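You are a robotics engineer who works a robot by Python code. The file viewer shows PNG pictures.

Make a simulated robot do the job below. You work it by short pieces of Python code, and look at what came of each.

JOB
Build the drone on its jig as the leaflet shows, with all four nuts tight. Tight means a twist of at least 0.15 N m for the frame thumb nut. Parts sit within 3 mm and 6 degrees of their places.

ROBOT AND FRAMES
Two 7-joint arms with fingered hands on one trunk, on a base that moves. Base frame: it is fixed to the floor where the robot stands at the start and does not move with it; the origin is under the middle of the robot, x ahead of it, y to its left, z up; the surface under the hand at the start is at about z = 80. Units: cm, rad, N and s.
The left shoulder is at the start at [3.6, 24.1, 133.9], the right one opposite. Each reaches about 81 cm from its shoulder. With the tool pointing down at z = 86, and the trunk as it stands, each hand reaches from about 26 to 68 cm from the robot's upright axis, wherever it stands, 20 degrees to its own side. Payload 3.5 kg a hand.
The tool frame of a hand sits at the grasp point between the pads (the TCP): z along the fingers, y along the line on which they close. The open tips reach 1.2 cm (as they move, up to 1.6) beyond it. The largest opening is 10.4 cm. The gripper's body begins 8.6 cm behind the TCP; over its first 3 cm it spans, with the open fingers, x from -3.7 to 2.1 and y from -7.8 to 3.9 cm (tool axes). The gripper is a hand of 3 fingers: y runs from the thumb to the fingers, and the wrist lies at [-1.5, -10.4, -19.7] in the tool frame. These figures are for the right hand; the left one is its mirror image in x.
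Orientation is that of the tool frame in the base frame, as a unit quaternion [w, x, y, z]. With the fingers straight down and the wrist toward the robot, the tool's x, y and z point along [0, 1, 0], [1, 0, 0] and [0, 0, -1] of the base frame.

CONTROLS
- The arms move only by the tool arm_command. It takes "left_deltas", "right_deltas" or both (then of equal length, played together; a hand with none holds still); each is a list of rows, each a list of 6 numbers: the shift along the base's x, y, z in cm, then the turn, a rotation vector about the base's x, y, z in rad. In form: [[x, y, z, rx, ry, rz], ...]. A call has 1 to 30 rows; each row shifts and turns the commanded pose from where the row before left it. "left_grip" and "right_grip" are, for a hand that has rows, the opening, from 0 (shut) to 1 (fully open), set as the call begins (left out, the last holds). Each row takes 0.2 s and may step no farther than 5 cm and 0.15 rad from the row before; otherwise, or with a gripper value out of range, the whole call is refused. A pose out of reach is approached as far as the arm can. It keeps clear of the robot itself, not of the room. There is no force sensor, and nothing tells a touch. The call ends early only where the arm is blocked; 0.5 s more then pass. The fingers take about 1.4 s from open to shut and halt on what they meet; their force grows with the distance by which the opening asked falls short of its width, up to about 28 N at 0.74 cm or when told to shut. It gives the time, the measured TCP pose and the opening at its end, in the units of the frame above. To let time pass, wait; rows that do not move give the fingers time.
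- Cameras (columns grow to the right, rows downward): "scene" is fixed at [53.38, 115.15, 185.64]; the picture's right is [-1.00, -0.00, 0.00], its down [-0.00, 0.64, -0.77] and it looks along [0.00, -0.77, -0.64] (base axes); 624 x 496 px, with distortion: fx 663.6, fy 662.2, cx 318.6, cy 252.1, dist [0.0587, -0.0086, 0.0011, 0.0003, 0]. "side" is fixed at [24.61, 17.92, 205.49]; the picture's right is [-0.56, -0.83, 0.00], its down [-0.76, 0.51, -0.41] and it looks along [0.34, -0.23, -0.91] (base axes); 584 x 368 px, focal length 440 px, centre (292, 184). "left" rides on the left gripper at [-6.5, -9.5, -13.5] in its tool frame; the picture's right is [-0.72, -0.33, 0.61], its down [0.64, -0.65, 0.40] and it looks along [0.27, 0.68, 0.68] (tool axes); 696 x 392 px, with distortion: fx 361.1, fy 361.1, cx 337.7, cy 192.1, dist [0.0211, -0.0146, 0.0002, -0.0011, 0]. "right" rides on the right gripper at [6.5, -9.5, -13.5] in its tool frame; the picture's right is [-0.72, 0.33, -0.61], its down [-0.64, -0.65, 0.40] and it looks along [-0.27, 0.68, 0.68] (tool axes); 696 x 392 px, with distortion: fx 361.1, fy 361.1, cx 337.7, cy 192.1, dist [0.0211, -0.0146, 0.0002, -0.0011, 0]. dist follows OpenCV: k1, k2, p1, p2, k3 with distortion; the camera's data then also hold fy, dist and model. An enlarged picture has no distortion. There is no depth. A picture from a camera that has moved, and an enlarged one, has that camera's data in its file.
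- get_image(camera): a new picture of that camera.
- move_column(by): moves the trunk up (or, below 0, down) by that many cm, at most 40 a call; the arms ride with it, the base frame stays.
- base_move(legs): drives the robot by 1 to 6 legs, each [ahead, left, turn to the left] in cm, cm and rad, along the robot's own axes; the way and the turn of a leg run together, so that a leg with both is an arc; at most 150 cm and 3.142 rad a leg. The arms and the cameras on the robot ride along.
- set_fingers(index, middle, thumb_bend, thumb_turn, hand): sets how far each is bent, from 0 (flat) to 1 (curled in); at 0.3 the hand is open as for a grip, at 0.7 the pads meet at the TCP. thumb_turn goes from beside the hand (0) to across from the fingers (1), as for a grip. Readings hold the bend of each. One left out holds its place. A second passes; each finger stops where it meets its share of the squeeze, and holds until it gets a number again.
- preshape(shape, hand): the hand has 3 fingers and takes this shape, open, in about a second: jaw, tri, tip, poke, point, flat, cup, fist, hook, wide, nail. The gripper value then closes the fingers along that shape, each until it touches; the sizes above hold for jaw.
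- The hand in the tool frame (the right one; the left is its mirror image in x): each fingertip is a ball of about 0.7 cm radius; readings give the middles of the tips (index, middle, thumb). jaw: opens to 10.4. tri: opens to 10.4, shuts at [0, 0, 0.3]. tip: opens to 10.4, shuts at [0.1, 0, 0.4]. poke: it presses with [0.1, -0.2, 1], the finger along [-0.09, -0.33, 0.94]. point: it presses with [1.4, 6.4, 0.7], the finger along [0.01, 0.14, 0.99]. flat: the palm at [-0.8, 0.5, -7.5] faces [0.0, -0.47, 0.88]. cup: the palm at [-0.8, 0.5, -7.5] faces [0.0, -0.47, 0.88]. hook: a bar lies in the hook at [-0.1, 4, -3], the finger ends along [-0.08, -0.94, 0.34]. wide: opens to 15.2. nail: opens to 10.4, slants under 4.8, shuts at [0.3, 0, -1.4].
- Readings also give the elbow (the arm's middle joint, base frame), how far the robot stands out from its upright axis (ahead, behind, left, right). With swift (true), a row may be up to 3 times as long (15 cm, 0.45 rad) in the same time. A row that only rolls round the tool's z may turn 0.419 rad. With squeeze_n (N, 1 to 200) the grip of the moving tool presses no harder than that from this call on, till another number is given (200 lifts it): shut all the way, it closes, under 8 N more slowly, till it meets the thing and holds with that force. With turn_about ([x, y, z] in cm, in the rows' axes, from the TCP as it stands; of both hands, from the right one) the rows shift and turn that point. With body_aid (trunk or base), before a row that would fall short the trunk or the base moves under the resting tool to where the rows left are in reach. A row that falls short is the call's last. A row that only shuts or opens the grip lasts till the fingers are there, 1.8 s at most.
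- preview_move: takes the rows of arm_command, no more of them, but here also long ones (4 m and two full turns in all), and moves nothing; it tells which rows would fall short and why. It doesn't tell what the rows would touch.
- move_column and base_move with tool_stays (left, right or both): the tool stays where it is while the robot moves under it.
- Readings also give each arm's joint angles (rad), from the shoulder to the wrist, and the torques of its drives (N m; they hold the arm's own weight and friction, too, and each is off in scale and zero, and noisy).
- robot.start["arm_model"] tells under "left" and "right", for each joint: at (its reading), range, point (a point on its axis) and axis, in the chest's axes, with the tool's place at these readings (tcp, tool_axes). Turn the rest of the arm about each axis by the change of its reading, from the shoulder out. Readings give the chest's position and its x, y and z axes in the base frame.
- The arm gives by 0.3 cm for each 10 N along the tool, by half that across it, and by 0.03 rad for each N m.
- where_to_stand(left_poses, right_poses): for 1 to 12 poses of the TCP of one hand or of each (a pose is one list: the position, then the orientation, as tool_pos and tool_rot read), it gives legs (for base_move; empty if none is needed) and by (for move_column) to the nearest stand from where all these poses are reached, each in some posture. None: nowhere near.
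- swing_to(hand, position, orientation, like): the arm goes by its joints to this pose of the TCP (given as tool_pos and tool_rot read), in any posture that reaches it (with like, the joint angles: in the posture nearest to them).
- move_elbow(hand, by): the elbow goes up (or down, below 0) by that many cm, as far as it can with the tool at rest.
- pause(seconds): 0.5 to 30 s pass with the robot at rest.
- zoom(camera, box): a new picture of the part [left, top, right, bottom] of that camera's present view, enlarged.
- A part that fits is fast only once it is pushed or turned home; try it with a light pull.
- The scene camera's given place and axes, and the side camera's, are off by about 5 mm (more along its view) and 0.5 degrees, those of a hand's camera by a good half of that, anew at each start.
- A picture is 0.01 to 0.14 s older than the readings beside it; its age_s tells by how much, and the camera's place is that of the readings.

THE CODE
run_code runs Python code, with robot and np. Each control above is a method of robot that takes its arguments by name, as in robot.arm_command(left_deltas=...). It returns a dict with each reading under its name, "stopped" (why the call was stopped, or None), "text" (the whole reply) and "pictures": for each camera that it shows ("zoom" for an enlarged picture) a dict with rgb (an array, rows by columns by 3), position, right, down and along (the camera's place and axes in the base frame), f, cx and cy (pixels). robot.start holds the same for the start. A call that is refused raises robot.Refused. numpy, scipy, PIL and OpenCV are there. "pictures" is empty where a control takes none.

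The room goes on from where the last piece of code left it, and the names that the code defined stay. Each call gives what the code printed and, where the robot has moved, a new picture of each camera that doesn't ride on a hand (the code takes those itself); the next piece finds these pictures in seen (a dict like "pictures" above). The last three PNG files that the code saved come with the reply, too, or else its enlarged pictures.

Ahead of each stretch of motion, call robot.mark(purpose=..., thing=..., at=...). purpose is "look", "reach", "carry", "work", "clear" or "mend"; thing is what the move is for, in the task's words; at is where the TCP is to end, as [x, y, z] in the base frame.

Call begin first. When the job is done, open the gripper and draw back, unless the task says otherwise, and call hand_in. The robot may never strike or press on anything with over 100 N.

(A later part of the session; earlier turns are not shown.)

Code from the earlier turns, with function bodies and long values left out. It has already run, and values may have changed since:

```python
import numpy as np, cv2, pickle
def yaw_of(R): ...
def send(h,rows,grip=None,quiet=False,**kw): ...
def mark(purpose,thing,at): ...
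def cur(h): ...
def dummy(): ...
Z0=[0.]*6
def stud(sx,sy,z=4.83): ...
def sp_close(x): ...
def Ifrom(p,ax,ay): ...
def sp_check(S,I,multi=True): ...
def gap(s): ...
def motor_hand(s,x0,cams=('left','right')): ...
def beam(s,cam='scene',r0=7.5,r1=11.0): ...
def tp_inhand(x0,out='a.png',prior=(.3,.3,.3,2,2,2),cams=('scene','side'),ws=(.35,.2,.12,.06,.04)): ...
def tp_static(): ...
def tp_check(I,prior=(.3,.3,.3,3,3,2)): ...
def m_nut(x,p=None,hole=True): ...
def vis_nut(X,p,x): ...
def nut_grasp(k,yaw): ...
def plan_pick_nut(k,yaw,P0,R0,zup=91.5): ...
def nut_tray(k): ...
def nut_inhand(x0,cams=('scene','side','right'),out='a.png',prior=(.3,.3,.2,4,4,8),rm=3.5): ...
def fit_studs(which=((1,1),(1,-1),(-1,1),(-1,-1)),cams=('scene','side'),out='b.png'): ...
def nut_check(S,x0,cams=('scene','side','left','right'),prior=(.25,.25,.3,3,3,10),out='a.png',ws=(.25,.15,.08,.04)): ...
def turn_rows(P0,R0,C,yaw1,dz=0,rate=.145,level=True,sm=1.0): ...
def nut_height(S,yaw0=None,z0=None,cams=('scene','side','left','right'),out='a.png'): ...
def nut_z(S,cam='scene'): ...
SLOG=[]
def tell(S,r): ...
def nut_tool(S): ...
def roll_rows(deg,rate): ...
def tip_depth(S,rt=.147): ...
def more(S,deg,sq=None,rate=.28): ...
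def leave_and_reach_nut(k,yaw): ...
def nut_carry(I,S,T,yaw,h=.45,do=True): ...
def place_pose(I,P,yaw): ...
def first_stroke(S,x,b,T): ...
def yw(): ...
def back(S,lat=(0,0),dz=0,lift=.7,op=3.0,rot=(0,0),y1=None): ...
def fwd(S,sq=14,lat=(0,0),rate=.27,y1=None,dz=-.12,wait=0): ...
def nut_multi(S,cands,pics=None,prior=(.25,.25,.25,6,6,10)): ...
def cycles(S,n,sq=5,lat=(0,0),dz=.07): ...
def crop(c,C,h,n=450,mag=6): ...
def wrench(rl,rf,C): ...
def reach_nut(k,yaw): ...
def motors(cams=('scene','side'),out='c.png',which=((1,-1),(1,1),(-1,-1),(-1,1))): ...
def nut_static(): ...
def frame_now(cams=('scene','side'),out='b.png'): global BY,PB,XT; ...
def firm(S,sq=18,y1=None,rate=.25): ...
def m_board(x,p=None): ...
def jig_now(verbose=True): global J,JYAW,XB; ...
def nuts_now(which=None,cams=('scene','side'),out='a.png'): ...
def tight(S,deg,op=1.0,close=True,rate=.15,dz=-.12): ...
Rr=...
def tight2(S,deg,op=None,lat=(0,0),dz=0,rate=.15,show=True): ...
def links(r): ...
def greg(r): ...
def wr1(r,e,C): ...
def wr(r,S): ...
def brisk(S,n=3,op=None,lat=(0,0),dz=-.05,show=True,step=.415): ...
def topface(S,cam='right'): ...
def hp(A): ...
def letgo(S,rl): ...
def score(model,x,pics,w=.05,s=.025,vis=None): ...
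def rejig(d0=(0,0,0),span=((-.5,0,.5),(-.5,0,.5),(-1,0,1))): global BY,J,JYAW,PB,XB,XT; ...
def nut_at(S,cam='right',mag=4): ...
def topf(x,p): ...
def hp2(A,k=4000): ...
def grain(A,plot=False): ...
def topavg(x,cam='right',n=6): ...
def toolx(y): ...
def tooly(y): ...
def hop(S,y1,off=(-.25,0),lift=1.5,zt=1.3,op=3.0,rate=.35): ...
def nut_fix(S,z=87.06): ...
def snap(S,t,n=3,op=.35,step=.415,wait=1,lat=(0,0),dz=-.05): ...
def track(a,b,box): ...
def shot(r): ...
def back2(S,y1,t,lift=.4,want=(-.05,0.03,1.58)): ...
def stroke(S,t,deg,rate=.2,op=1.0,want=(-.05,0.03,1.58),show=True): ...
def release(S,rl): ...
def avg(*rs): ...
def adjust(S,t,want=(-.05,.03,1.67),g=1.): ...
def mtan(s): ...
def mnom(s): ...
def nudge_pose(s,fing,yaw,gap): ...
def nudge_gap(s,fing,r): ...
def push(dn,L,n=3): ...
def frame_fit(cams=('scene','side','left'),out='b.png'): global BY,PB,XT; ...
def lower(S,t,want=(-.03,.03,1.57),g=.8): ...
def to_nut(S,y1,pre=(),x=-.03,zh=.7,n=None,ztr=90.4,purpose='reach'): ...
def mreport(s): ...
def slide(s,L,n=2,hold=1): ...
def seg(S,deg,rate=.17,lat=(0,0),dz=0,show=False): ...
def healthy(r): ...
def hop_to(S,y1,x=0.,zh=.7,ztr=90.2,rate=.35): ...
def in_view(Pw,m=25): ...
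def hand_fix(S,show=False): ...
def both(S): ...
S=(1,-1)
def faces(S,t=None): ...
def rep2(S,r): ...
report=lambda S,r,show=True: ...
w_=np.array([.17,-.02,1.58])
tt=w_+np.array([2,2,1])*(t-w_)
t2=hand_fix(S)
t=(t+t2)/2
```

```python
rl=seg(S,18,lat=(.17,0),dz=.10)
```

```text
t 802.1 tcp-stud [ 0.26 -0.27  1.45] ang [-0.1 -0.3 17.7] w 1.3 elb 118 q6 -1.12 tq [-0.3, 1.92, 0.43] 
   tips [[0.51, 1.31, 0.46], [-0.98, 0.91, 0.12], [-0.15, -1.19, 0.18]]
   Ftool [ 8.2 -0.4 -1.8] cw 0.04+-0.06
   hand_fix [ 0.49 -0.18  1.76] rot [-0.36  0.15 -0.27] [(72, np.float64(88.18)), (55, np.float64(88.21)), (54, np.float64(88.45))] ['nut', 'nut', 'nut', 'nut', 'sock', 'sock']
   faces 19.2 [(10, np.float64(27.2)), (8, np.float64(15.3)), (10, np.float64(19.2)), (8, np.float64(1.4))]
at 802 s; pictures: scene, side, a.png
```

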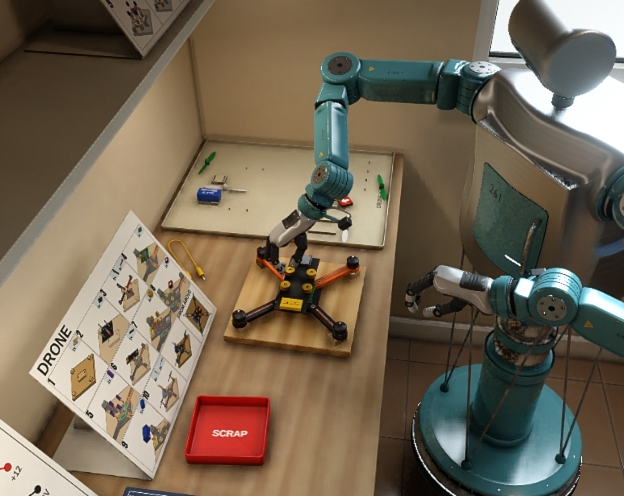

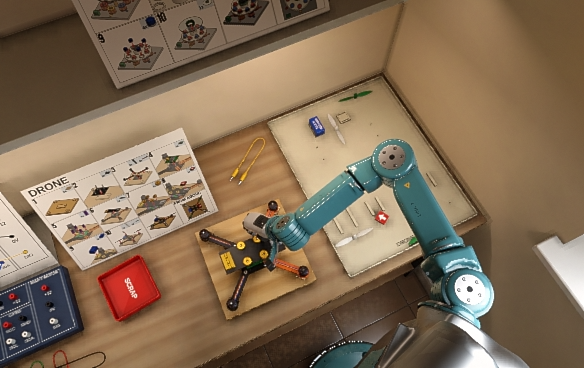

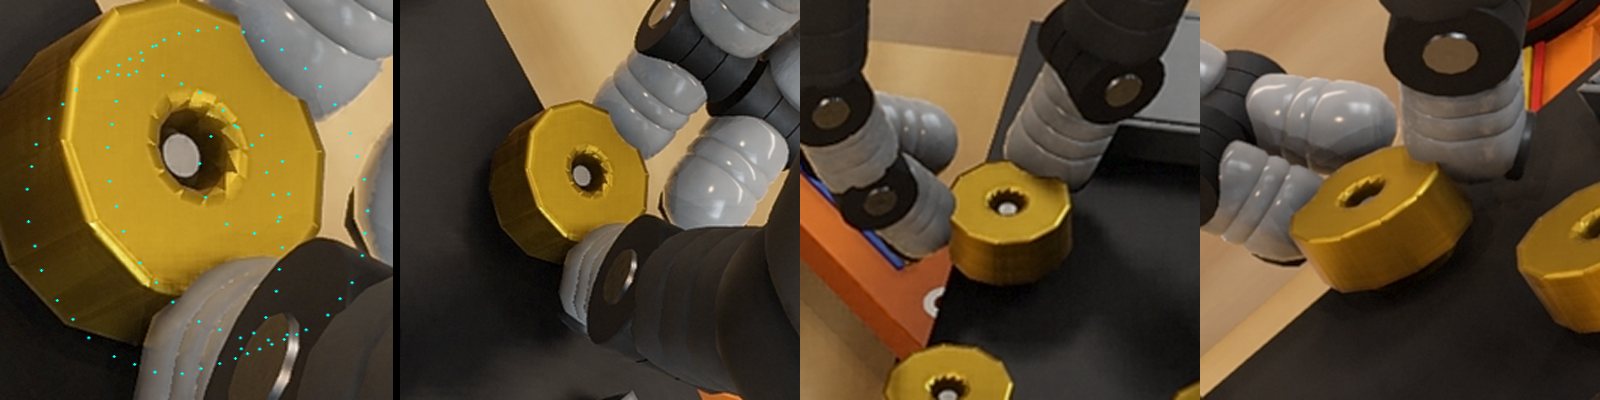

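```python
import io,contextlib
prev=None
for kind,s_,r_ in SLOG:
    q=r_['right_tool_rot']; R=Rr.from_quat([q[1],q[2],q[3],q[0]]).as_matrix()
    with contextlib.redirect_stdout(io.StringIO()): w=wr(r_,s_)
    F=R.T@w[:3]; tp=np.array(r_['right_fingertips'])
    print(kind[:2],'%2d%2d'%s_,'t%6.1f'%r_['time_s'],'y%6.1f'%yaw_of(R),'z%.2f'%(r_['right_tool_pos'][2]-87.06),'w%.2f'%r_['right_width'],' '.join('%5.2f'%v for v in tp.ravel()),'F',' '.join('%5.1f'%v for v in F),'T %5.2f'%-w[5])
dummy()
```

```text
z1.48 w2.89  0.56  2.15  0.45 -1.09  2.21  0.32 -0.01 -2.36  0.32 F   0.1  -0.2  -0.3 T  0.06
sh  1 1 t 539.2 y -41.5 z1.47 w1.03  0.58  1.26  0.48 -1.10  1.05  0.39 -0.07 -1.38  0.32 F  -0.8   0.2  -0.2 T -0.01
op  1 1 t 542.1 y 134.4 z1.49 w3.00  0.69  2.21  0.39 -1.09  2.19  0.39 -0.12 -2.31  0.33 F  -0.1   0.1   0.1 T  0.02
sh  1 1 t 546.3 y -41.5 z1.45 w1.00  0.62  1.06  0.43 -1.05  1.08  0.32  0.01 -1.28  0.16 F  -2.3   0.3  -0.1 T -0.06
op  1 1 t 549.2 y 133.8 z1.48 w3.08  0.68  2.23  0.44 -1.09  2.19  0.41 -0.02 -2.27  0.34 F  -0.1   0.2   0.0 T  0.04
sh  1 1 t 553.4 y -41.3 z1.49 w0.11  0.68  0.87  0.63 -1.16  0.51  0.33 -0.08 -1.30  0.25 F  -0.3  -0.3   1.9 T -0.05
op  1 1 t 556.4 y 134.2 z1.46 w3.04  0.55  2.24  0.39 -1.05  2.19  0.42 -0.02 -2.39  0.30 F  -0.2  -0.0   0.2 T  0.07
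sh  1 1 t 561.0 y -41.3 z1.38 w1.13  0.66  1.26  0.32 -1.18  1.14  0.37 -0.09 -1.35  0.32 F   0.5   1.6   0.9 T -0.02
op  1 1 t 564.2 y 134.0 z1.49 w2.79  0.67  2.15  0.43 -1.17  2.26  0.37  0.02 -2.32  0.26 F   0.2   0.1  -0.5 T -0.03
sh  1 1 t 568.5 y -41.3 z1.46 w0.60  0.85  0.72  0.39 -1.07  0.67  0.30 -0.38 -1.15  0.10 F   0.5   1.9   0.2 T -0.06
op  1 1 t 572.7 y 133.9 z1.45 w2.88  0.60  2.14  0.38 -1.19  2.11  0.40  0.00 -2.26  0.33 F  -0.2   0.1   0.5 T  0.02
sh  1 1 t 577.3 y -41.3 z1.41 w0.09  0.50  0.10  0.22 -1.20  0.47  0.38  1.22  0.46 -0.36 F  -2.9  -8.3   0.4 T  0.06
op  1 1 t 581.3 y 133.9 z1.45 w3.01  0.51  2.19  0.36 -1.05  2.16  0.38 -0.01 -2.35  0.29 F   0.1  -0.0   0.0 T  0.03
sh  1 1 t 584.3 y  89.0 z1.36 w1.43  0.69  1.28  0.43 -1.09  1.29  0.25 -0.25 -1.47  0.33 F  -0.2   0.7   0.4 T  0.09
sh  1 1 t 585.4 y  74.3 z1.41 w1.50  0.66  1.12  0.39 -1.09  1.29  0.25  0.62 -1.35  0.19 F  -2.6  -2.6   0.1 T  0.08
sh  1 1 t 588.7 y  48.9 z1.33 w0.75  0.69  1.16  0.51 -1.23  0.93  0.39 -0.01 -1.41  0.29 F   1.3   1.3   5.3 T  0.02
sh  1 1 t 590.1 y  36.6 z1.37 w0.53  0.66  1.14  0.48 -1.16  0.92  0.41 -0.11 -1.36  0.31 F  -0.9  -2.1   4.2 T -0.08
sh  1 1 t 592.3 y -10.9 z1.38 w0.83  0.67  1.20  0.42 -1.08  0.93  0.40 -0.10 -1.45  0.32 F   0.2   0.5   4.8 T -0.10
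op  1 1 t 595.2 y 134.2 z1.47 w2.81  0.55  2.23  0.34 -1.10  2.19  0.40 -0.05 -2.30  0.30 F  -0.0  -0.4   0.9 T  0.05
sh  1 1 t 597.9 y  62.3 z1.29 w0.86  0.65  1.20  0.46 -1.00  1.02  0.37 -0.11 -1.43  0.31 F   0.8  -0.7   3.7 T -0.06
sh  1 1 t 599.3 y -32.5 z1.38 w0.76  0.65  1.20  0.46 -1.09  1.21  0.33 -0.07 -1.51  0.38 F  -3.5  -1.1   6.3 T  0.03
op  1 1 t 601.5 y  60.1 z1.37 w2.87  0.60  2.27  0.39 -1.11  2.23  0.33  0.08 -2.29  0.28 F  -0.4  -0.5   2.3 T  0.01
sh  1 1 t 603.1 y  12.3 z1.21 w0.58  0.80  0.98  0.40 -1.08  0.81  0.23 -0.31 -1.07  0.16 F  -0.6   3.0   2.9 T -0.02
op  1 1 t 605.2 y  12.3 z1.33 w2.97  0.61  2.24  0.40 -1.20  2.31  0.32 -0.01 -2.22  0.31 F  -0.3   0.4   2.7 T -0.07
sh  1 1 t 606.9 y -39.6 z1.19 w0.17  0.80  1.30  0.42 -0.97  0.03  0.12 -0.32 -0.90  0.20 F   4.7   5.7   4.2 T -0.11
op  1 1 t 608.9 y -39.6 z1.33 w3.08  0.67  2.11  0.45 -1.14  2.35  0.30 -0.01 -2.09  0.31 F   0.4   1.2   4.0 T -0.01
op  1 1 t 612.7 y 100.0 z2.10 w2.97  0.55  2.25  0.42 -1.12  2.25  0.43 -0.01 -2.37  0.28 F   0.6  -0.8  -1.5 T -0.01
op  1 1 t 613.7 y 100.0 z1.36 w2.97  0.55  2.25  0.42 -1.12  2.16  0.42 -0.01 -2.37  0.28 F  -0.0  -0.7   0.9 T -0.05
sh  1 1 t 616.3 y  28.4 z1.33 w0.60  0.57  0.32  0.28 -1.10  1.25  0.42  0.42 -0.49  0.12 F  -6.1  -2.5   0.3 T  0.00
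op  1 1 t 617.8 y  28.2 z1.31 w3.03  0.56  2.16  0.49 -1.11  2.19  0.38  0.10 -2.23  0.32 F   0.5  -1.2   0.9 T -0.02
op  1 1 t 645.0 y 109.8 z1.66 w2.79  0.58  2.25  0.42 -1.08  2.18  0.37 -0.04 -2.26  0.35 F   0.3  -0.3  -0.8 T  0.02
op  1 1 t 656.7 y  19.8 z1.60 w3.09  0.60  2.23  0.50 -1.10  2.22  0.31 -0.06 -2.27  0.26 F   0.1  -0.2  -0.4 T  0.07
sh  1 1 t 659.1 y -35.1 z1.61 w1.41  0.63  1.41  0.36 -1.10  1.37  0.38 -0.19 -1.43  0.29 F  -1.8   0.3  -0.6 T  0.11
op  1 1 t 663.3 y  14.8 z2.06 w2.91  0.57  2.29  0.40 -1.16  2.15  0.26  0.01 -2.22  0.28 F  -0.0   0.1   0.3 T -0.02
sh  1 1 t 665.9 y -10.5 z2.29 w0.83  0.53  0.82  0.23 -1.05  0.81  0.16 -0.65 -0.74  0.02 F   3.1  -2.1   8.8 T -0.03
sh  1 1 t 669.6 y   2.9 z1.81 w1.36  0.55  0.64  0.13 -1.09  1.57  0.42  0.66 -0.46  0.04 F  -8.8  -1.7   0.1 T  0.07
sh  1 1 t 683.3 y -16.1 z1.71 w1.45  0.58  1.38  0.40 -1.09  1.14  0.31  0.14 -1.60  0.26 F   0.1  -0.3  -1.8 T  0.00
op  1 1 t 689.2 y 133.2 z1.52 w2.84  0.48  2.14  0.38 -1.08  2.27  0.39  0.05 -2.35  0.39 F   0.3   0.0  -0.3 T  0.02
sh  1-1 t 706.0 y 135.3 z1.51 w1.30  0.66  1.46  0.37 -1.18  1.10  0.37 -0.22 -1.53  0.32 F   2.8  -2.7  -1.0 T -0.03
op  1-1 t 707.4 y 135.0 z1.51 w3.16  0.58  2.22  0.41 -1.13  2.32  0.41  0.03 -2.32  0.23 F   0.0  -0.2  -0.8 T -0.05
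sh -1-1 t 727.7 y 129.6 z1.63 w1.57  0.61  1.39  0.46 -1.07  1.30  0.37 -0.17 -1.55  0.22 F   0.1  -0.2  -1.6 T -0.05
op -1-1 t 729.0 y 129.5 z1.66 w2.97  0.59  2.20  0.35 -1.07  2.22  0.45 -0.08 -2.25  0.31 F   0.1   0.0  -0.4 T -0.08
sh -1-1 t 741.0 y  76.1 z1.52 w1.58  0.64  1.45  0.47 -1.10  1.12  0.24 -0.13 -1.41  0.13 F   1.5   1.6  -0.6 T  0.05
sh -1-1 t 742.5 y  31.0 z1.49 w1.47  0.45  1.46  0.30 -1.13  1.01  0.32 -0.13 -1.41  0.13 F   4.0   3.1  -0.0 T  0.10
sh -1-1 t 743.9 y  -6.8 z1.51 w1.46  0.48  1.50  0.40 -1.13  1.01  0.32 -0.13 -1.41  0.13 F   2.9   2.0   0.1 T  0.18
sh -1-1 t 745.3 y -33.4 z1.67 w1.17  0.69  0.91  0.19 -1.02  1.21  0.45  1.15 -0.06 -0.16 F  -7.8  -5.0  -0.8 T  0.03
sh  1 1 t 755.7 y   8.3 z1.71 w1.45  0.51  1.48  0.41 -1.02  1.29  0.22 -0.28 -1.32  0.21 F   2.3   2.1  -2.1 T  0.09
sh  1 1 t 756.8 y -15.7 z1.70 w1.43  0.51  1.48  0.41 -1.02  1.29  0.22 -0.17 -1.47  0.33 F   3.1   2.6  -0.5 T  0.17
sh  1 1 t 758.1 y -39.3 z1.97 w0.93  0.68  0.73  0.25 -1.06  1.19  0.38  0.95 -0.03 -0.08 F  -8.7  -2.9   2.2 T  0.03
sh  1 1 t 765.6 y  47.8 z1.45 w1.50  0.63  1.58  0.37 -1.14  0.95  0.17 -0.35 -1.42  0.18 F   2.2   0.2  -3.2 T  0.05
sh  1 1 t 766.9 y  33.2 z1.57 w1.45  0.67  1.51  0.45 -1.14  0.95  0.17 -0.11 -1.47  0.24 F   3.4   1.4  -4.1 T  0.12
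sh  1 1 t 768.1 y  17.8 z1.59 w1.46  0.47  1.36  0.31 -1.10  0.58  0.10  0.09 -1.51  0.25 F   5.5   1.6  -3.5 T  0.09
sh  1 1 t 769.2 y   0.0 z1.49 w1.52  0.60  1.51  0.31 -1.10  0.83  0.11  0.02 -1.48  0.22 F   5.7   0.7  -0.4 T  0.15
sh  1 1 t 770.4 y -15.3 z1.54 w1.50  0.50  1.50  0.39 -0.98  0.81 -0.03  0.22 -1.44  0.19 F   6.9   1.3   0.4 T -0.02
op  1 1 t 772.2 y -15.4 z1.45 w3.13  0.56  2.23  0.38 -1.10  2.18  0.30  0.15 -2.31  0.31 F   0.3   0.6   0.6 T -0.08
sh  1-1 t 779.2 y  40.2 z1.47 w1.66  0.87  1.36  0.34 -1.12  1.24  0.24 -0.08 -1.39  0.09 F  -0.1   5.8   0.4 T -0.01
sh  1-1 t 781.0 y  -9.3 z1.51 w1.67  0.71  1.42  0.32 -1.12  1.24  0.24 -0.24 -1.40  0.24 F   3.0   8.2  -0.5 T  0.15
op  1-1 t 782.4 y  -9.7 z1.65 w3.03  0.62  2.22  0.39 -1.11  2.18  0.35 -0.05 -2.31  0.31 F  -0.1  -0.2  -0.6 T -0.00
op  1-1 t 784.9 y 109.6 z1.57 w3.03  0.62  2.22  0.39 -1.09  2.23  0.41 -0.05 -2.31  0.31 F   0.6  -0.6  -1.2 T -0.06
sh  1-1 t 787.4 y  59.7 z1.65 w1.36  0.51  1.40  0.42 -1.09  0.82  0.09 -0.38 -1.31  0.20 F   4.6   0.5  -2.1 T -0.04
sh  1-1 t 788.8 y  37.7 z1.72 w1.35  0.49  1.50  0.39 -1.09  0.82  0.09 -0.38 -1.31  0.20 F   8.4  -1.3  -1.5 T  0.02
op  1-1 t 790.1 y  37.7 z1.69 w2.92  0.56  2.16  0.45 -1.10  2.12  0.48 -0.08 -2.27  0.28 F  -0.1  -0.3  -0.3 T -0.05
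op  1-1 t 791.7 y  84.8 z1.65 w2.96  0.56  2.16  0.45 -1.11  2.19  0.41 -0.08 -2.27  0.28 F   0.0   0.2  -0.2 T  0.02
sh  1-1 t 794.7 y  37.3 z1.62 w1.55  0.62  1.02  0.25 -1.18  1.44  0.33  0.49 -1.08  0.11 F  -6.7  -0.9  -2.4 T  0.18
op  1-1 t 796.2 y  36.8 z1.69 w3.06  0.64  2.29  0.34 -1.10  2.19  0.27 -0.03 -2.32  0.37 F   0.0  -0.6  -0.7 T -0.02
op  1-1 t 797.6 y  71.8 z1.79 w3.05  0.64  2.29  0.34 -1.10  2.19  0.27 -0.03 -2.32  0.37 F   0.0  -0.3  -0.3 T  0.03
sh  1-1 t 800.9 y  35.7 z1.68 w1.43  0.61  1.51  0.44 -1.03  0.85  0.26 -0.17 -1.43  0.26 F   3.6  -0.4  -3.6 T -0.01
sh  1-1 t 802.1 y  17.6 z1.71 w1.30  0.51  1.31  0.46 -0.98  0.91  0.12 -0.15 -1.19  0.18 F   8.2  -0.4  -1.8 T  0.04
at 802 s; pictures: z.png
```

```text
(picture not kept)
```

```python
mark('mend','frame thumb nut',list(cur('right')[0]))
t=release(S,rl); pics=rejig(span=((-.2,.1),(0,.3),(-.4,.4))); frame_fit(('scene','side'),out='b.png'); t=both(S); print(t)
```

```text
dtau [ 0.72 -4.4   2.45  2.07  0.11  1.77  0.43] F [-2.5  8.2  0.8] twist cw 0.126 +- 0.072 res [-0.1 -1.1  0.2 -0.1  0.  -0.5 -0.1]
   Ftool [-0.  -0.4 -0.7] cw -0.07+-0.06
(1, -1) right xyz [59.86  5.53 87.06] faces world 22.3 [(35, np.float64(22.5)), (28, np.float64(15.3)), (36, np.float64(22.3))]
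   in tool [ 0.26 -0.12  1.68]  by stud [-0.22 -0.06  1.68]
[(162, array([ 58.02,   8.29, -10.26])), (162, array([ 58.02,   8.29, -10.26])), (161, array([ 58.02,   8.29, -10.26]))]
jig moved in all [0.44 0.2 ] -1.86
[(94, array([ 57.99,   8.37, -10.06])), (95, array([57.99,  8.38, -9.96])), (96, array([58.  ,  8.38, -9.96]))]
plate vs jig [-0.05  0.09  0.02  0.    0.    0.26]
(1, -1) right xyz [59.86  5.53 87.06] faces world 22.3 [(36, np.float64(22.4)), (26, np.float64(14.5)), (37, np.float64(22.3))]
   in tool [ 0.26 -0.12  1.68]  by stud [ 0.3  -0.02  1.68]
   hand_fix [ 0.25 -0.09  1.75] rot [-0.14 -0.17 -0.22] [(196, np.float64(88.39)), (196, np.float64(88.39)), (196, np.float64(88.39))] ['nut', 'nut', 'nut', 'nut', 'sock', 'sock']
[ 0.255 -0.108  1.717]
at 803 s; pictures: scene, side, b.png
```

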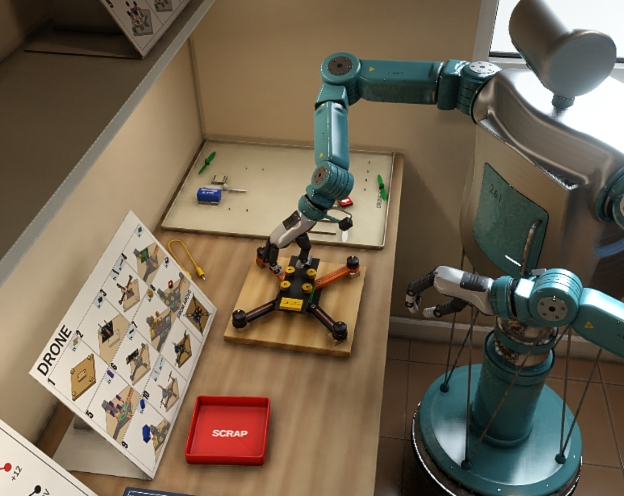

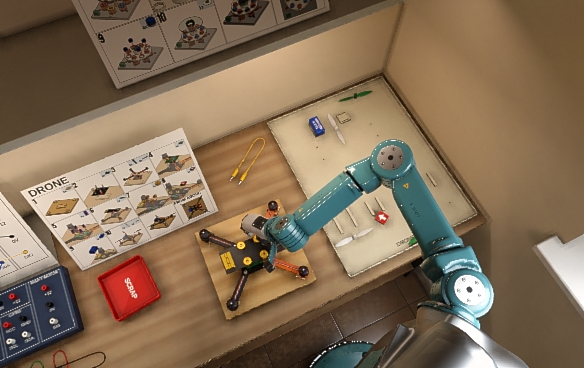

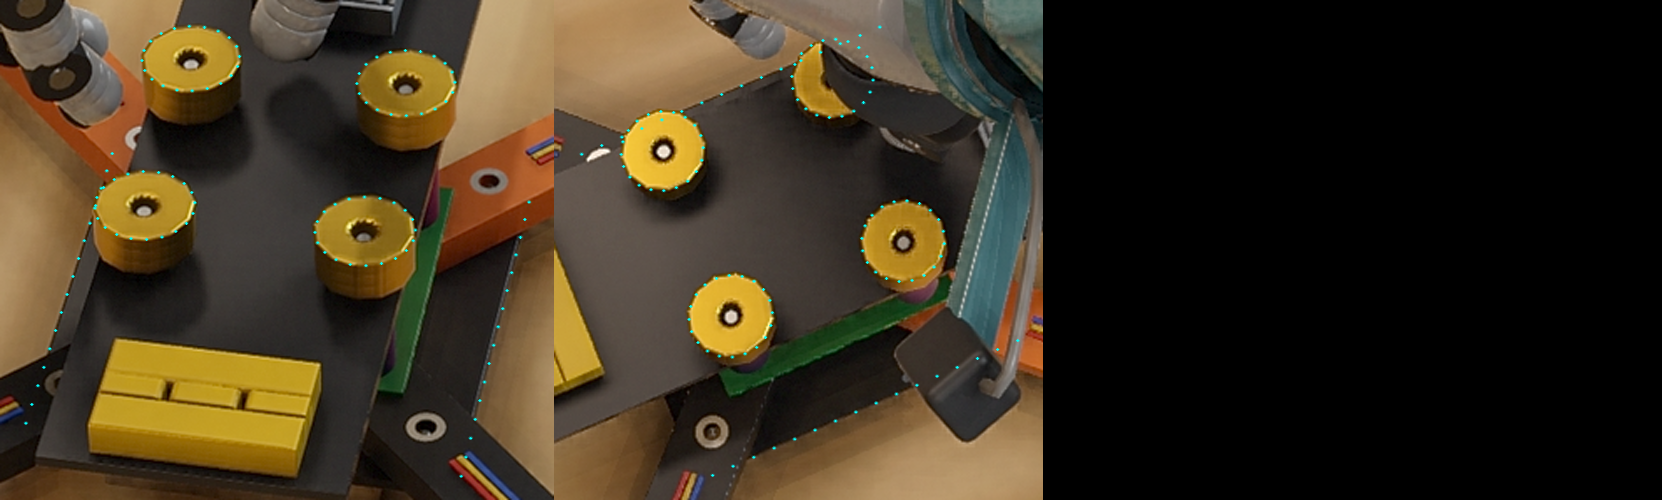

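```python
def back3(S,y1,t,want=(.06,-.06,1.58),over=8,lift=.25):
    P,R=cur('right'); l=R@np.r_[t[0]-want[0],t[1]-want[1],0]
    rows=[[float(l[0]),float(l[1]),lift,0,0,0]]+roll_rows(y1+over-yaw_of(R),.35)+[[0,0,float(want[2]-t[2])-lift,0,0,-float(np.radians(over))*.6],[0,0,0,0,0,-float(np.radians(over))*.4]]
    r=send('right',rows,grip=3.0/10.4,quiet=True); SLOG.append(('open',S,r)); tell(S,r); wr(r,S); return both(S)
mark('mend','frame thumb nut',list(np.r_[stud(*S)[:2],88.64]))
t=back3(S,64,t); print(t); dummy()
```

```text
t 805.3 tcp-stud [-0.03 -0.18  1.51] ang [ 0.4  0.  64.1] w 2.91 elb 121 q6 -0.47 tq [-0.03, 0.44, 0.02] 
   Ftool [ 0.  -1.8 -1.6] cw -0.04+-0.06
(1, -1) right xyz [59.82  5.55 87.1 ] faces world 23.7 [(37, np.float64(23.7)), (29, np.float64(17.0)), (36, np.float64(23.7))]
   in tool [0.11 0.09 1.54]  by stud [0.05 0.16 1.55]
   hand_fix [0.11 0.07 1.56] rot [-0.18  0.06 -0.35] [(222, np.float64(88.44)), (223, np.float64(88.45)), (223, np.float64(88.45))] ['nut', 'nut', 'nut', 'nut', 'sock', 'sock']
[0.114 0.079 1.552]
at 805 s; pictures: scene, side, z.png
```

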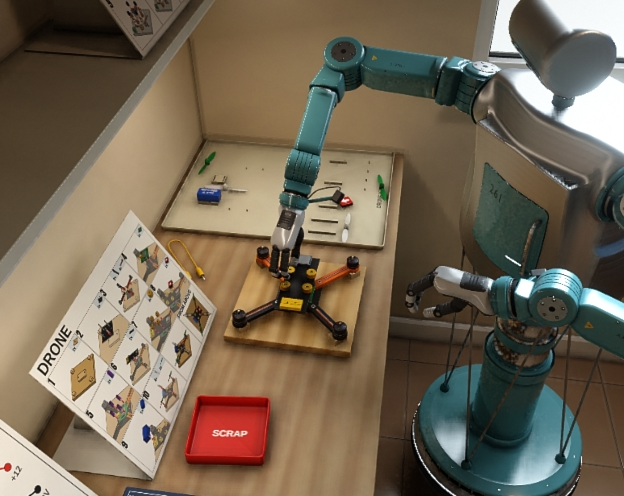

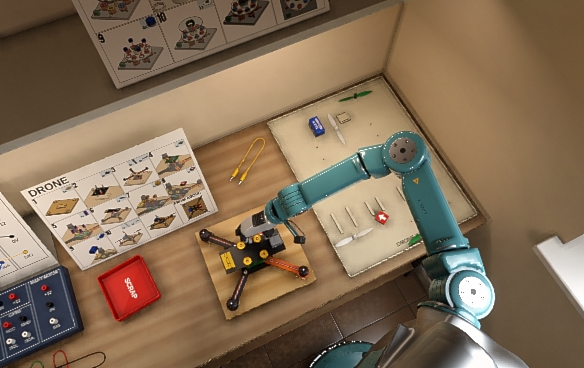

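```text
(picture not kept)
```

```python
mark('work','frame thumb nut',list(cur('right')[0]))
rl=stroke(S,t,22,rate=.15,op=1.0,want=(.03,-.02,1.58))
```

```text
t 807.1 tcp-stud [ 0.06 -0.09  1.42] ang [ 0.5 -0.  42.1] w 1.39 elb 119 q6 -0.76 tq [-0.45, 0.27, 0.21] 
   tips [[0.68, 1.39, 0.4], [-1.11, 1.16, 0.29], [-0.27, -1.53, 0.2]]
   Ftool [-0.3  0.1 -1.7] cw 0.17+-0.06
   hand_fix [0.09 0.04 1.52] rot [-0.13 -0.21 -0.09] [(209, np.float64(88.39)), (209, np.float64(88.4)), (208, np.float64(88.4))] ['nut', 'nut', 'nut', 'nut', 'sock', 'sock']
   faces 23.1 [(26, np.float64(23.6)), (24, np.float64(4.0)), (26, np.float64(22.9)), (27, np.float64(23.1))]
at 807 s; pictures: scene, side, a.png
```

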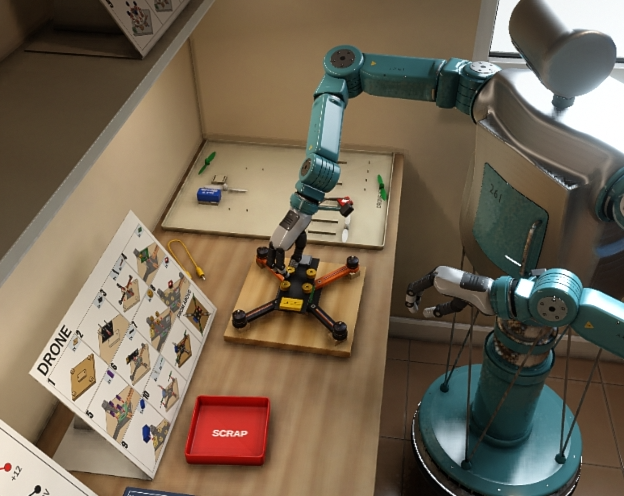

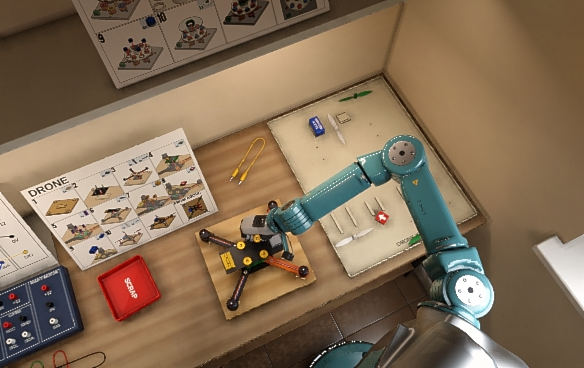

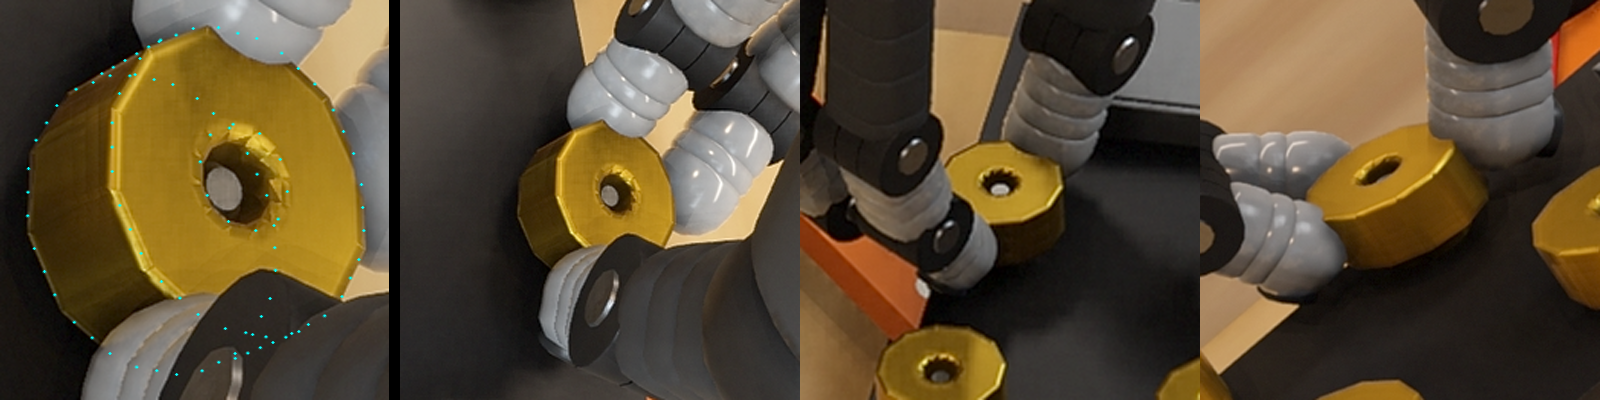

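```python
rl=seg(S,14,rate=.15,dz=.02)
```

```text
t 808.3 tcp-stud [ 0.06 -0.42  1.68] ang [ 0.1 -0.1 28. ] w 1.32 elb 118 q6 -0.97 tq [-0.52, 1.37, 0.43] 
   tips [[0.6, 1.49, 0.36], [-1.11, 0.86, 0.16], [-0.17, -1.46, 0.32]]
   Ftool [ 5.6  1.5 -1.9] cw 0.14+-0.06
   hand_fix [0.39 0.02 1.59] rot [-0.23 -0.   -0.19] [(196, np.float64(88.59)), (196, np.float64(88.59)), (195, np.float64(88.59))] ['nut', 'nut', 'nut', 'nut', 'sock', 'sock']
   faces 21.5 [(26, np.float64(21.7)), (18, np.float64(6.1)), (26, np.float64(22.1)), (26, np.float64(21.5))]
at 808 s; pictures: scene, side, a.png
```

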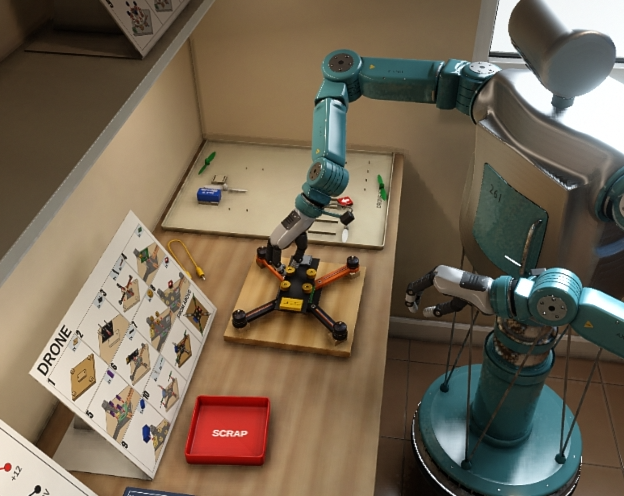

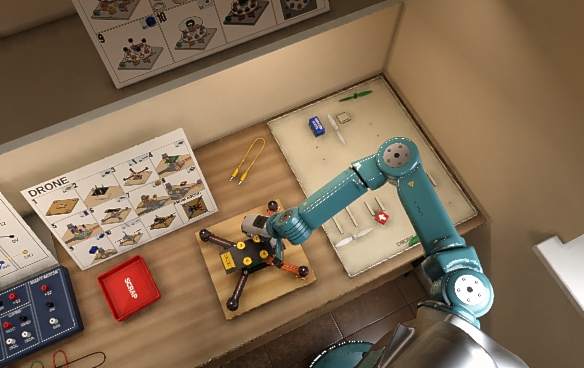

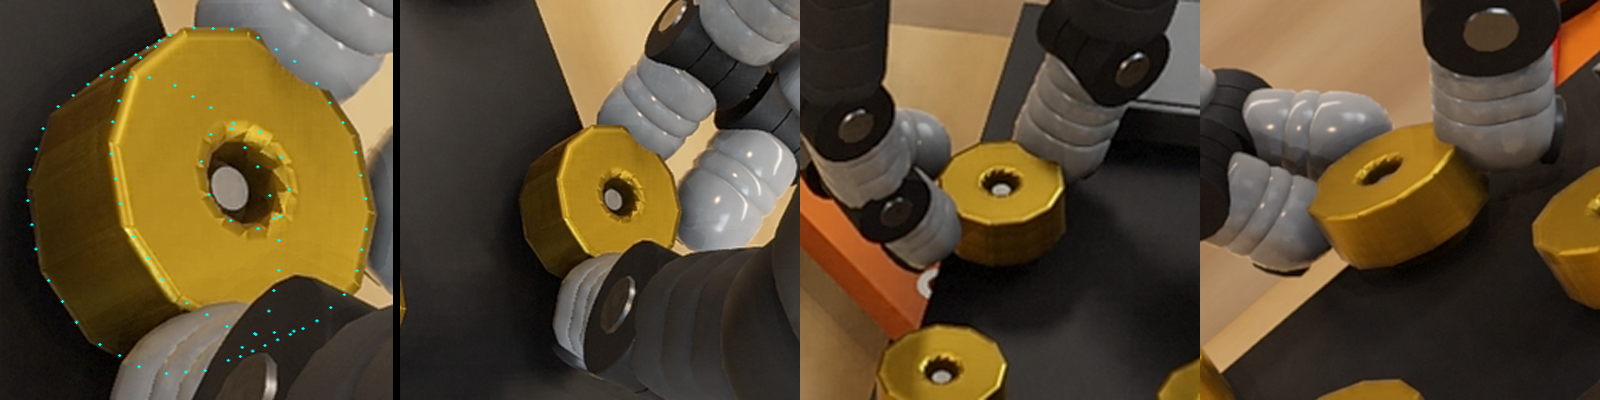

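```python
r_bal=SLOG[-2][2]
mark('mend','frame thumb nut',list(cur('right')[0]))
t=release(S,rl); t=both(S); print(t); dummy()
```

```text
dtau [ 0.97 -3.42  2.06  1.53 -0.12  1.19  0.37] F [-1.2  6.3  1.2] twist cw 0.154 +- 0.073 res [-0.2 -1.4 -0.1  0.7 -0.8 -1.   0.2]
   Ftool [-0.1 -0.2 -0.4] cw 0.00+-0.06
(1, -1) right xyz [60.01  5.56 87.07] faces world 22.6 [(36, np.float64(22.6)), (25, np.float64(17.1)), (35, np.float64(22.6))]
   in tool [ 0.1  -0.11  1.57]  by stud [ 0.17 -0.15  1.57]
(1, -1) right xyz [60.    5.56 87.07] faces world 22.6 [(36, np.float64(22.6)), (26, np.float64(17.2)), (36, np.float64(22.3))]
   in tool [ 0.1  -0.11  1.57]  by stud [ 0.17 -0.15  1.57]
   hand_fix [ 0.07 -0.05  1.67] rot [-0.25 -0.21 -0.23] [(159, np.float64(88.36)), (160, np.float64(88.36)), (160, np.float64(88.36))] ['nut', 'nut', 'nut', 'nut', 'sock']
[ 0.087 -0.076  1.623]
at 810 s; pictures: scene, side, z.png
```

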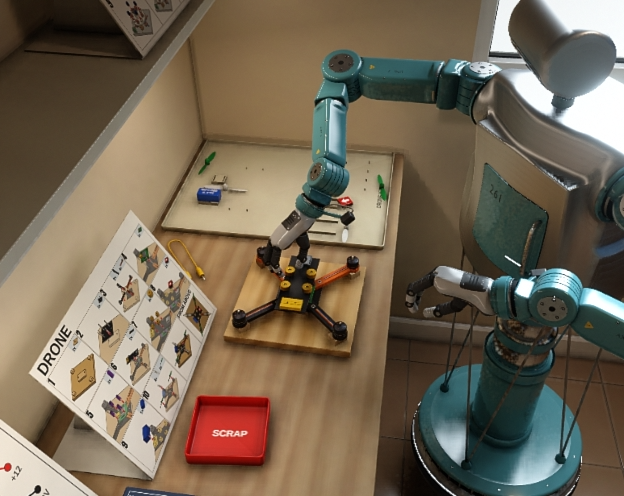

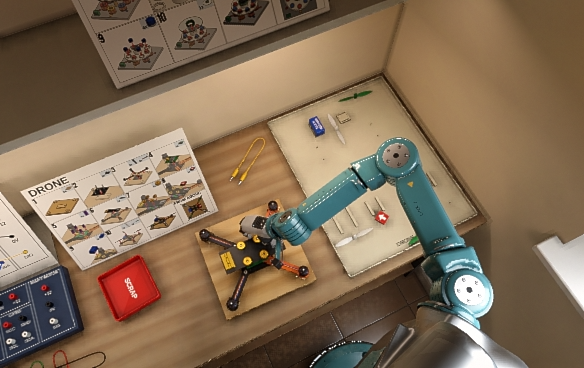

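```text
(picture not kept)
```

```python
mark('work','frame thumb nut',list(cur('right')[0]))
rl=stroke(S,t,20,rate=.15,op=.6,want=(.0,-.03,1.60))
```

```text
t 811.3 tcp-stud [-0.07 -0.01  1.55] ang [ 0.3 -0.1  8.4] w 1.46 elb 118 q6 -1.26 tq [-0.91, 0.01, 0.19] 
   tips [[0.8, 1.33, 0.39], [-1.05, 1.15, 0.2], [-0.51, -1.25, 0.19]]
   Ftool [0.9 2.7 0.2] cw 0.10+-0.06
   hand_fix [-0.04  0.13  1.57] rot [-0.28 -0.16  0.1 ] [(190, np.float64(88.48)), (189, np.float64(88.48)), (189, np.float64(88.48))] ['nut', 'nut', 'nut', 'nut', 'sock', 'sock']
   faces 23.1 [(30, np.float64(23.1)), (25, np.float64(9.6)), (30, np.float64(22.9)), (30, np.float64(23.1))]
at 811 s; pictures: scene, side, a.png
```

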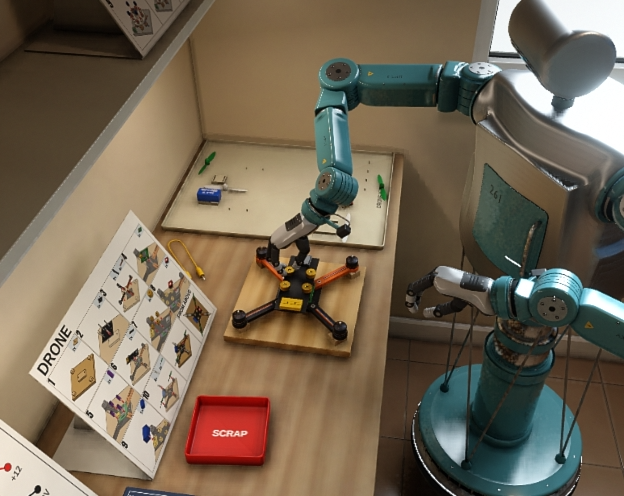

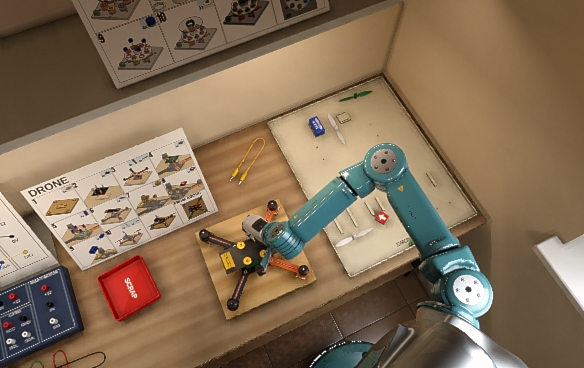

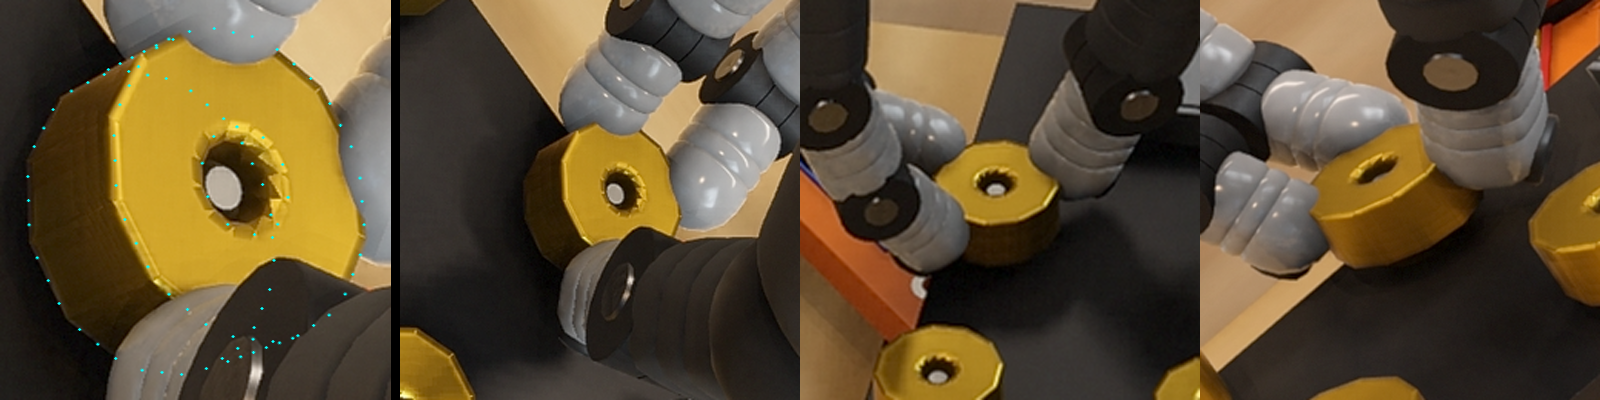

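```python
rl=seg(S,14,rate=.15,lat=(0,0))
```

```text
t 812.4 tcp-stud [-0.05 -0.11  1.49] ang [ 0.3 -0.2 -5.8] w 1.43 elb 117 q6 -1.44 tq [-1.25, 0.05, 0.32] 
   tips [[0.67, 1.5, 0.45], [-1.11, 1.12, 0.06], [-0.38, -1.34, 0.31]]
   Ftool [ 2.3  2.2 -2.1] cw 0.16+-0.06
   hand_fix [0.02 0.17 1.58] rot [-0.17  0.01 -0.26] [(174, np.float64(88.4)), (176, np.float64(88.4)), (175, np.float64(88.4))] ['nut', 'nut', 'nut', 'nut', 'sock', 'sock']
   faces 9.9 [(26, np.float64(9.5)), (26, np.float64(9.5)), (27, np.float64(9.9)), (25, np.float64(11.3))]
at 812 s; pictures: scene, side, a.png
```

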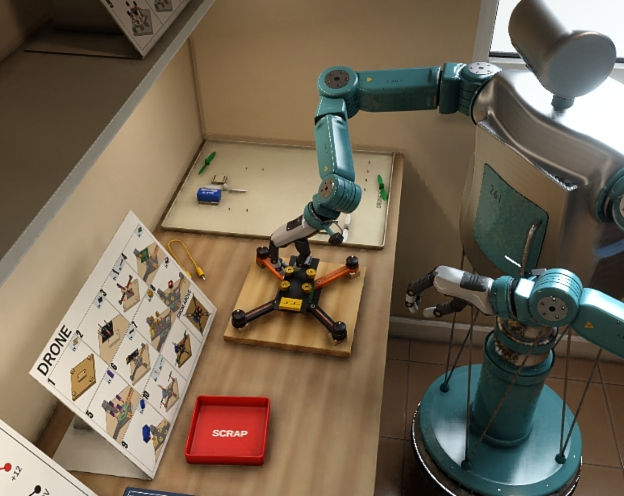

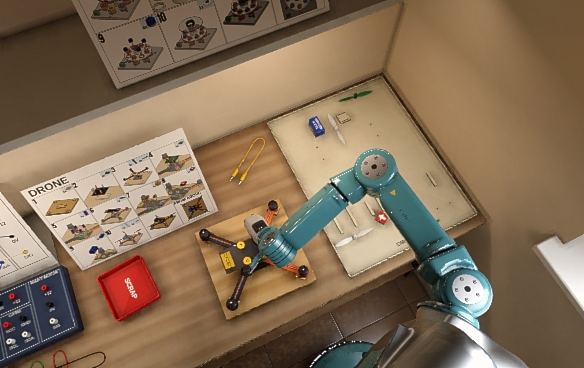

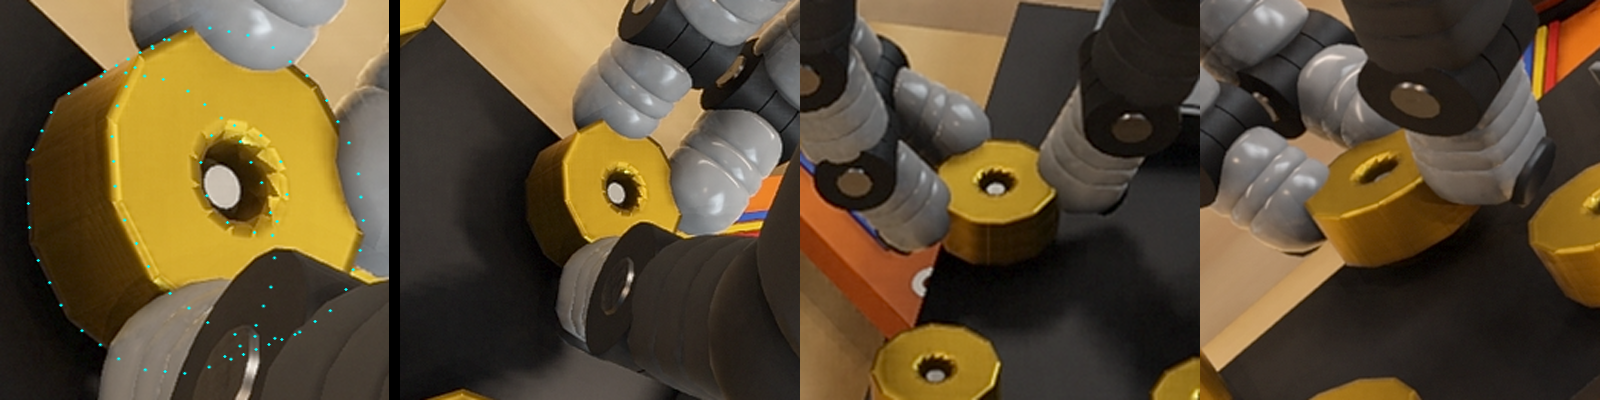

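```python
rl=seg(S,16,rate=.15,lat=(0,0))
```

```text
t 813.5 tcp-stud [0.37 0.01 1.58] ang [  0.2  -0.4 -22.2] w 1.13 elb 117 q6 -1.61 tq [0.69, -0.23, -0.11] 
   tips [[0.41, 0.73, 0.12], [-1.02, 0.76, 0.03], [1.22, 0.6, -0.51]]
   Ftool [-2.8 -6.6 -3.1] cw 0.00+-0.06
   hand_fix [-0.42 -0.56  1.75] rot [ 0.38 -0.3  -0.22] [(74, np.float64(88.32)), (39, np.float64(88.35)), (67, np.float64(88.46))] ['nut', 'nut', 'nut', 'sock', 'sock']
   faces 8.0 [(19, np.float64(24.5)), (21, np.float64(8.0)), (20, np.float64(23.2)), (21, np.float64(25.3))]
at 814 s; pictures: scene, side, a.png
```

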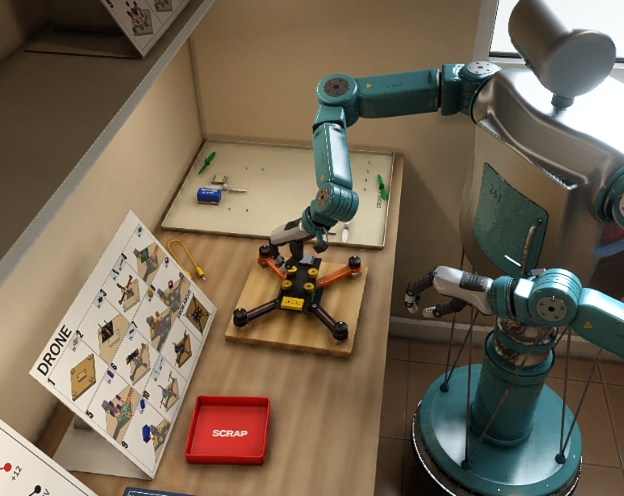

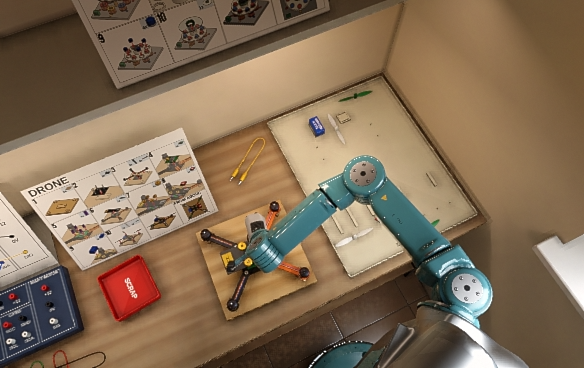

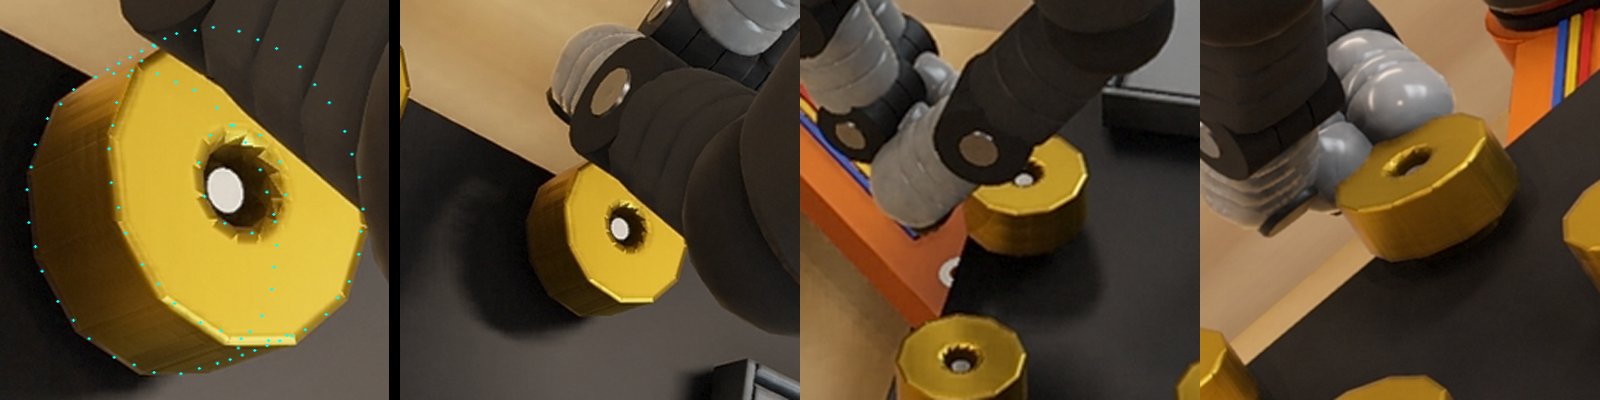

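```python
P,R=cur('right'); l=R@np.r_[.1,.35,0]
mark('mend','frame thumb nut',list(P+[l[0],l[1],1.6]))
r=send('right',[[float(l[0]),float(l[1]),.3,0,0,0],[0,0,1.3,0,0,0]],quiet=True); tell(S,r)
r=send('right',[Z0],grip=3.0/10.4,quiet=True); tell(S,r); print(r['right_fingertips'])
pics=rejig(span=((-.7,-.3),(-.4,0),(-.6,0,.6))); frame_fit(('scene','side'),out='b.png'); t=both(S); print(t); M=motors()
```

```text
t 814.6 tcp-stud [ 0.31 -0.2   3.1 ] ang [  0.3  -0.2 -21.9] w 0.45 elb 117 q6 -1.63 tq [-0.46, -0.22, 0.03] 
t 815.5 tcp-stud [ 0.33 -0.21  3.09] ang [  0.3  -0.2 -21.9] w 2.71 elb 117 q6 -1.63 tq [-0.49, -0.22, 0.05] 
[[0.57, 2.2, 0.39], [-1.11, 2.16, 0.44], [0.06, -2.2, 0.31]]
[(169, array([ 57.71,   8.26, -10.78])), (167, array([ 57.71,   8.26, -10.78])), (167, array([ 57.71,   8.26, -10.78]))]
jig moved in all [0.13 0.17] -2.38
[(80, array([ 57.68,   8.29, -10.63])), (81, array([ 57.69,   8.29, -10.54])), (83, array([ 57.69,   8.29, -10.51]))]
plate vs jig [-0.05  0.03  0.02  0.    0.    0.22]
(1, -1) right xyz [59.73  5.13 86.7 ] faces world 26.4 [(23, np.float64(26.4)), (16, np.float64(7.0)), (23, np.float64(26.3))]
   in tool [-0.31 -0.62  3.12]  by stud [-0.17 -0.65  3.12]
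   hand_fix [-0.32 -0.6   3.15] rot [-0.09  0.03 -0.19] [(127, np.float64(88.27)), (133, np.float64(88.36)), (151, np.float64(88.43))] ['nut', 'nut', 'nut', 'sock', 'sock']
[-0.318 -0.611  3.132]
(1, -1) [66.19 -4.1  84.35] vs jig: ccw 0.02 radial -0.03 | vs plate: ccw -0.01 radial 0.03 75
(1, 1) [70.08 16.77 84.35] vs jig: ccw 0.08 radial -0.01 | vs plate: ccw -0.03 radial 0.01 87
(-1, -1) [45.36 -0.26 84.35] vs jig: ccw 0.07 radial 0.02 | vs plate: ccw 0.06 radial -0.00 92
(-1, 1) [49.06 20.56 84.35] vs jig: ccw 0.25 radial 0.05 | vs plate: ccw 0.16 radial -0.01 92
at 816 s; pictures: scene, side, b.png, c.png
```

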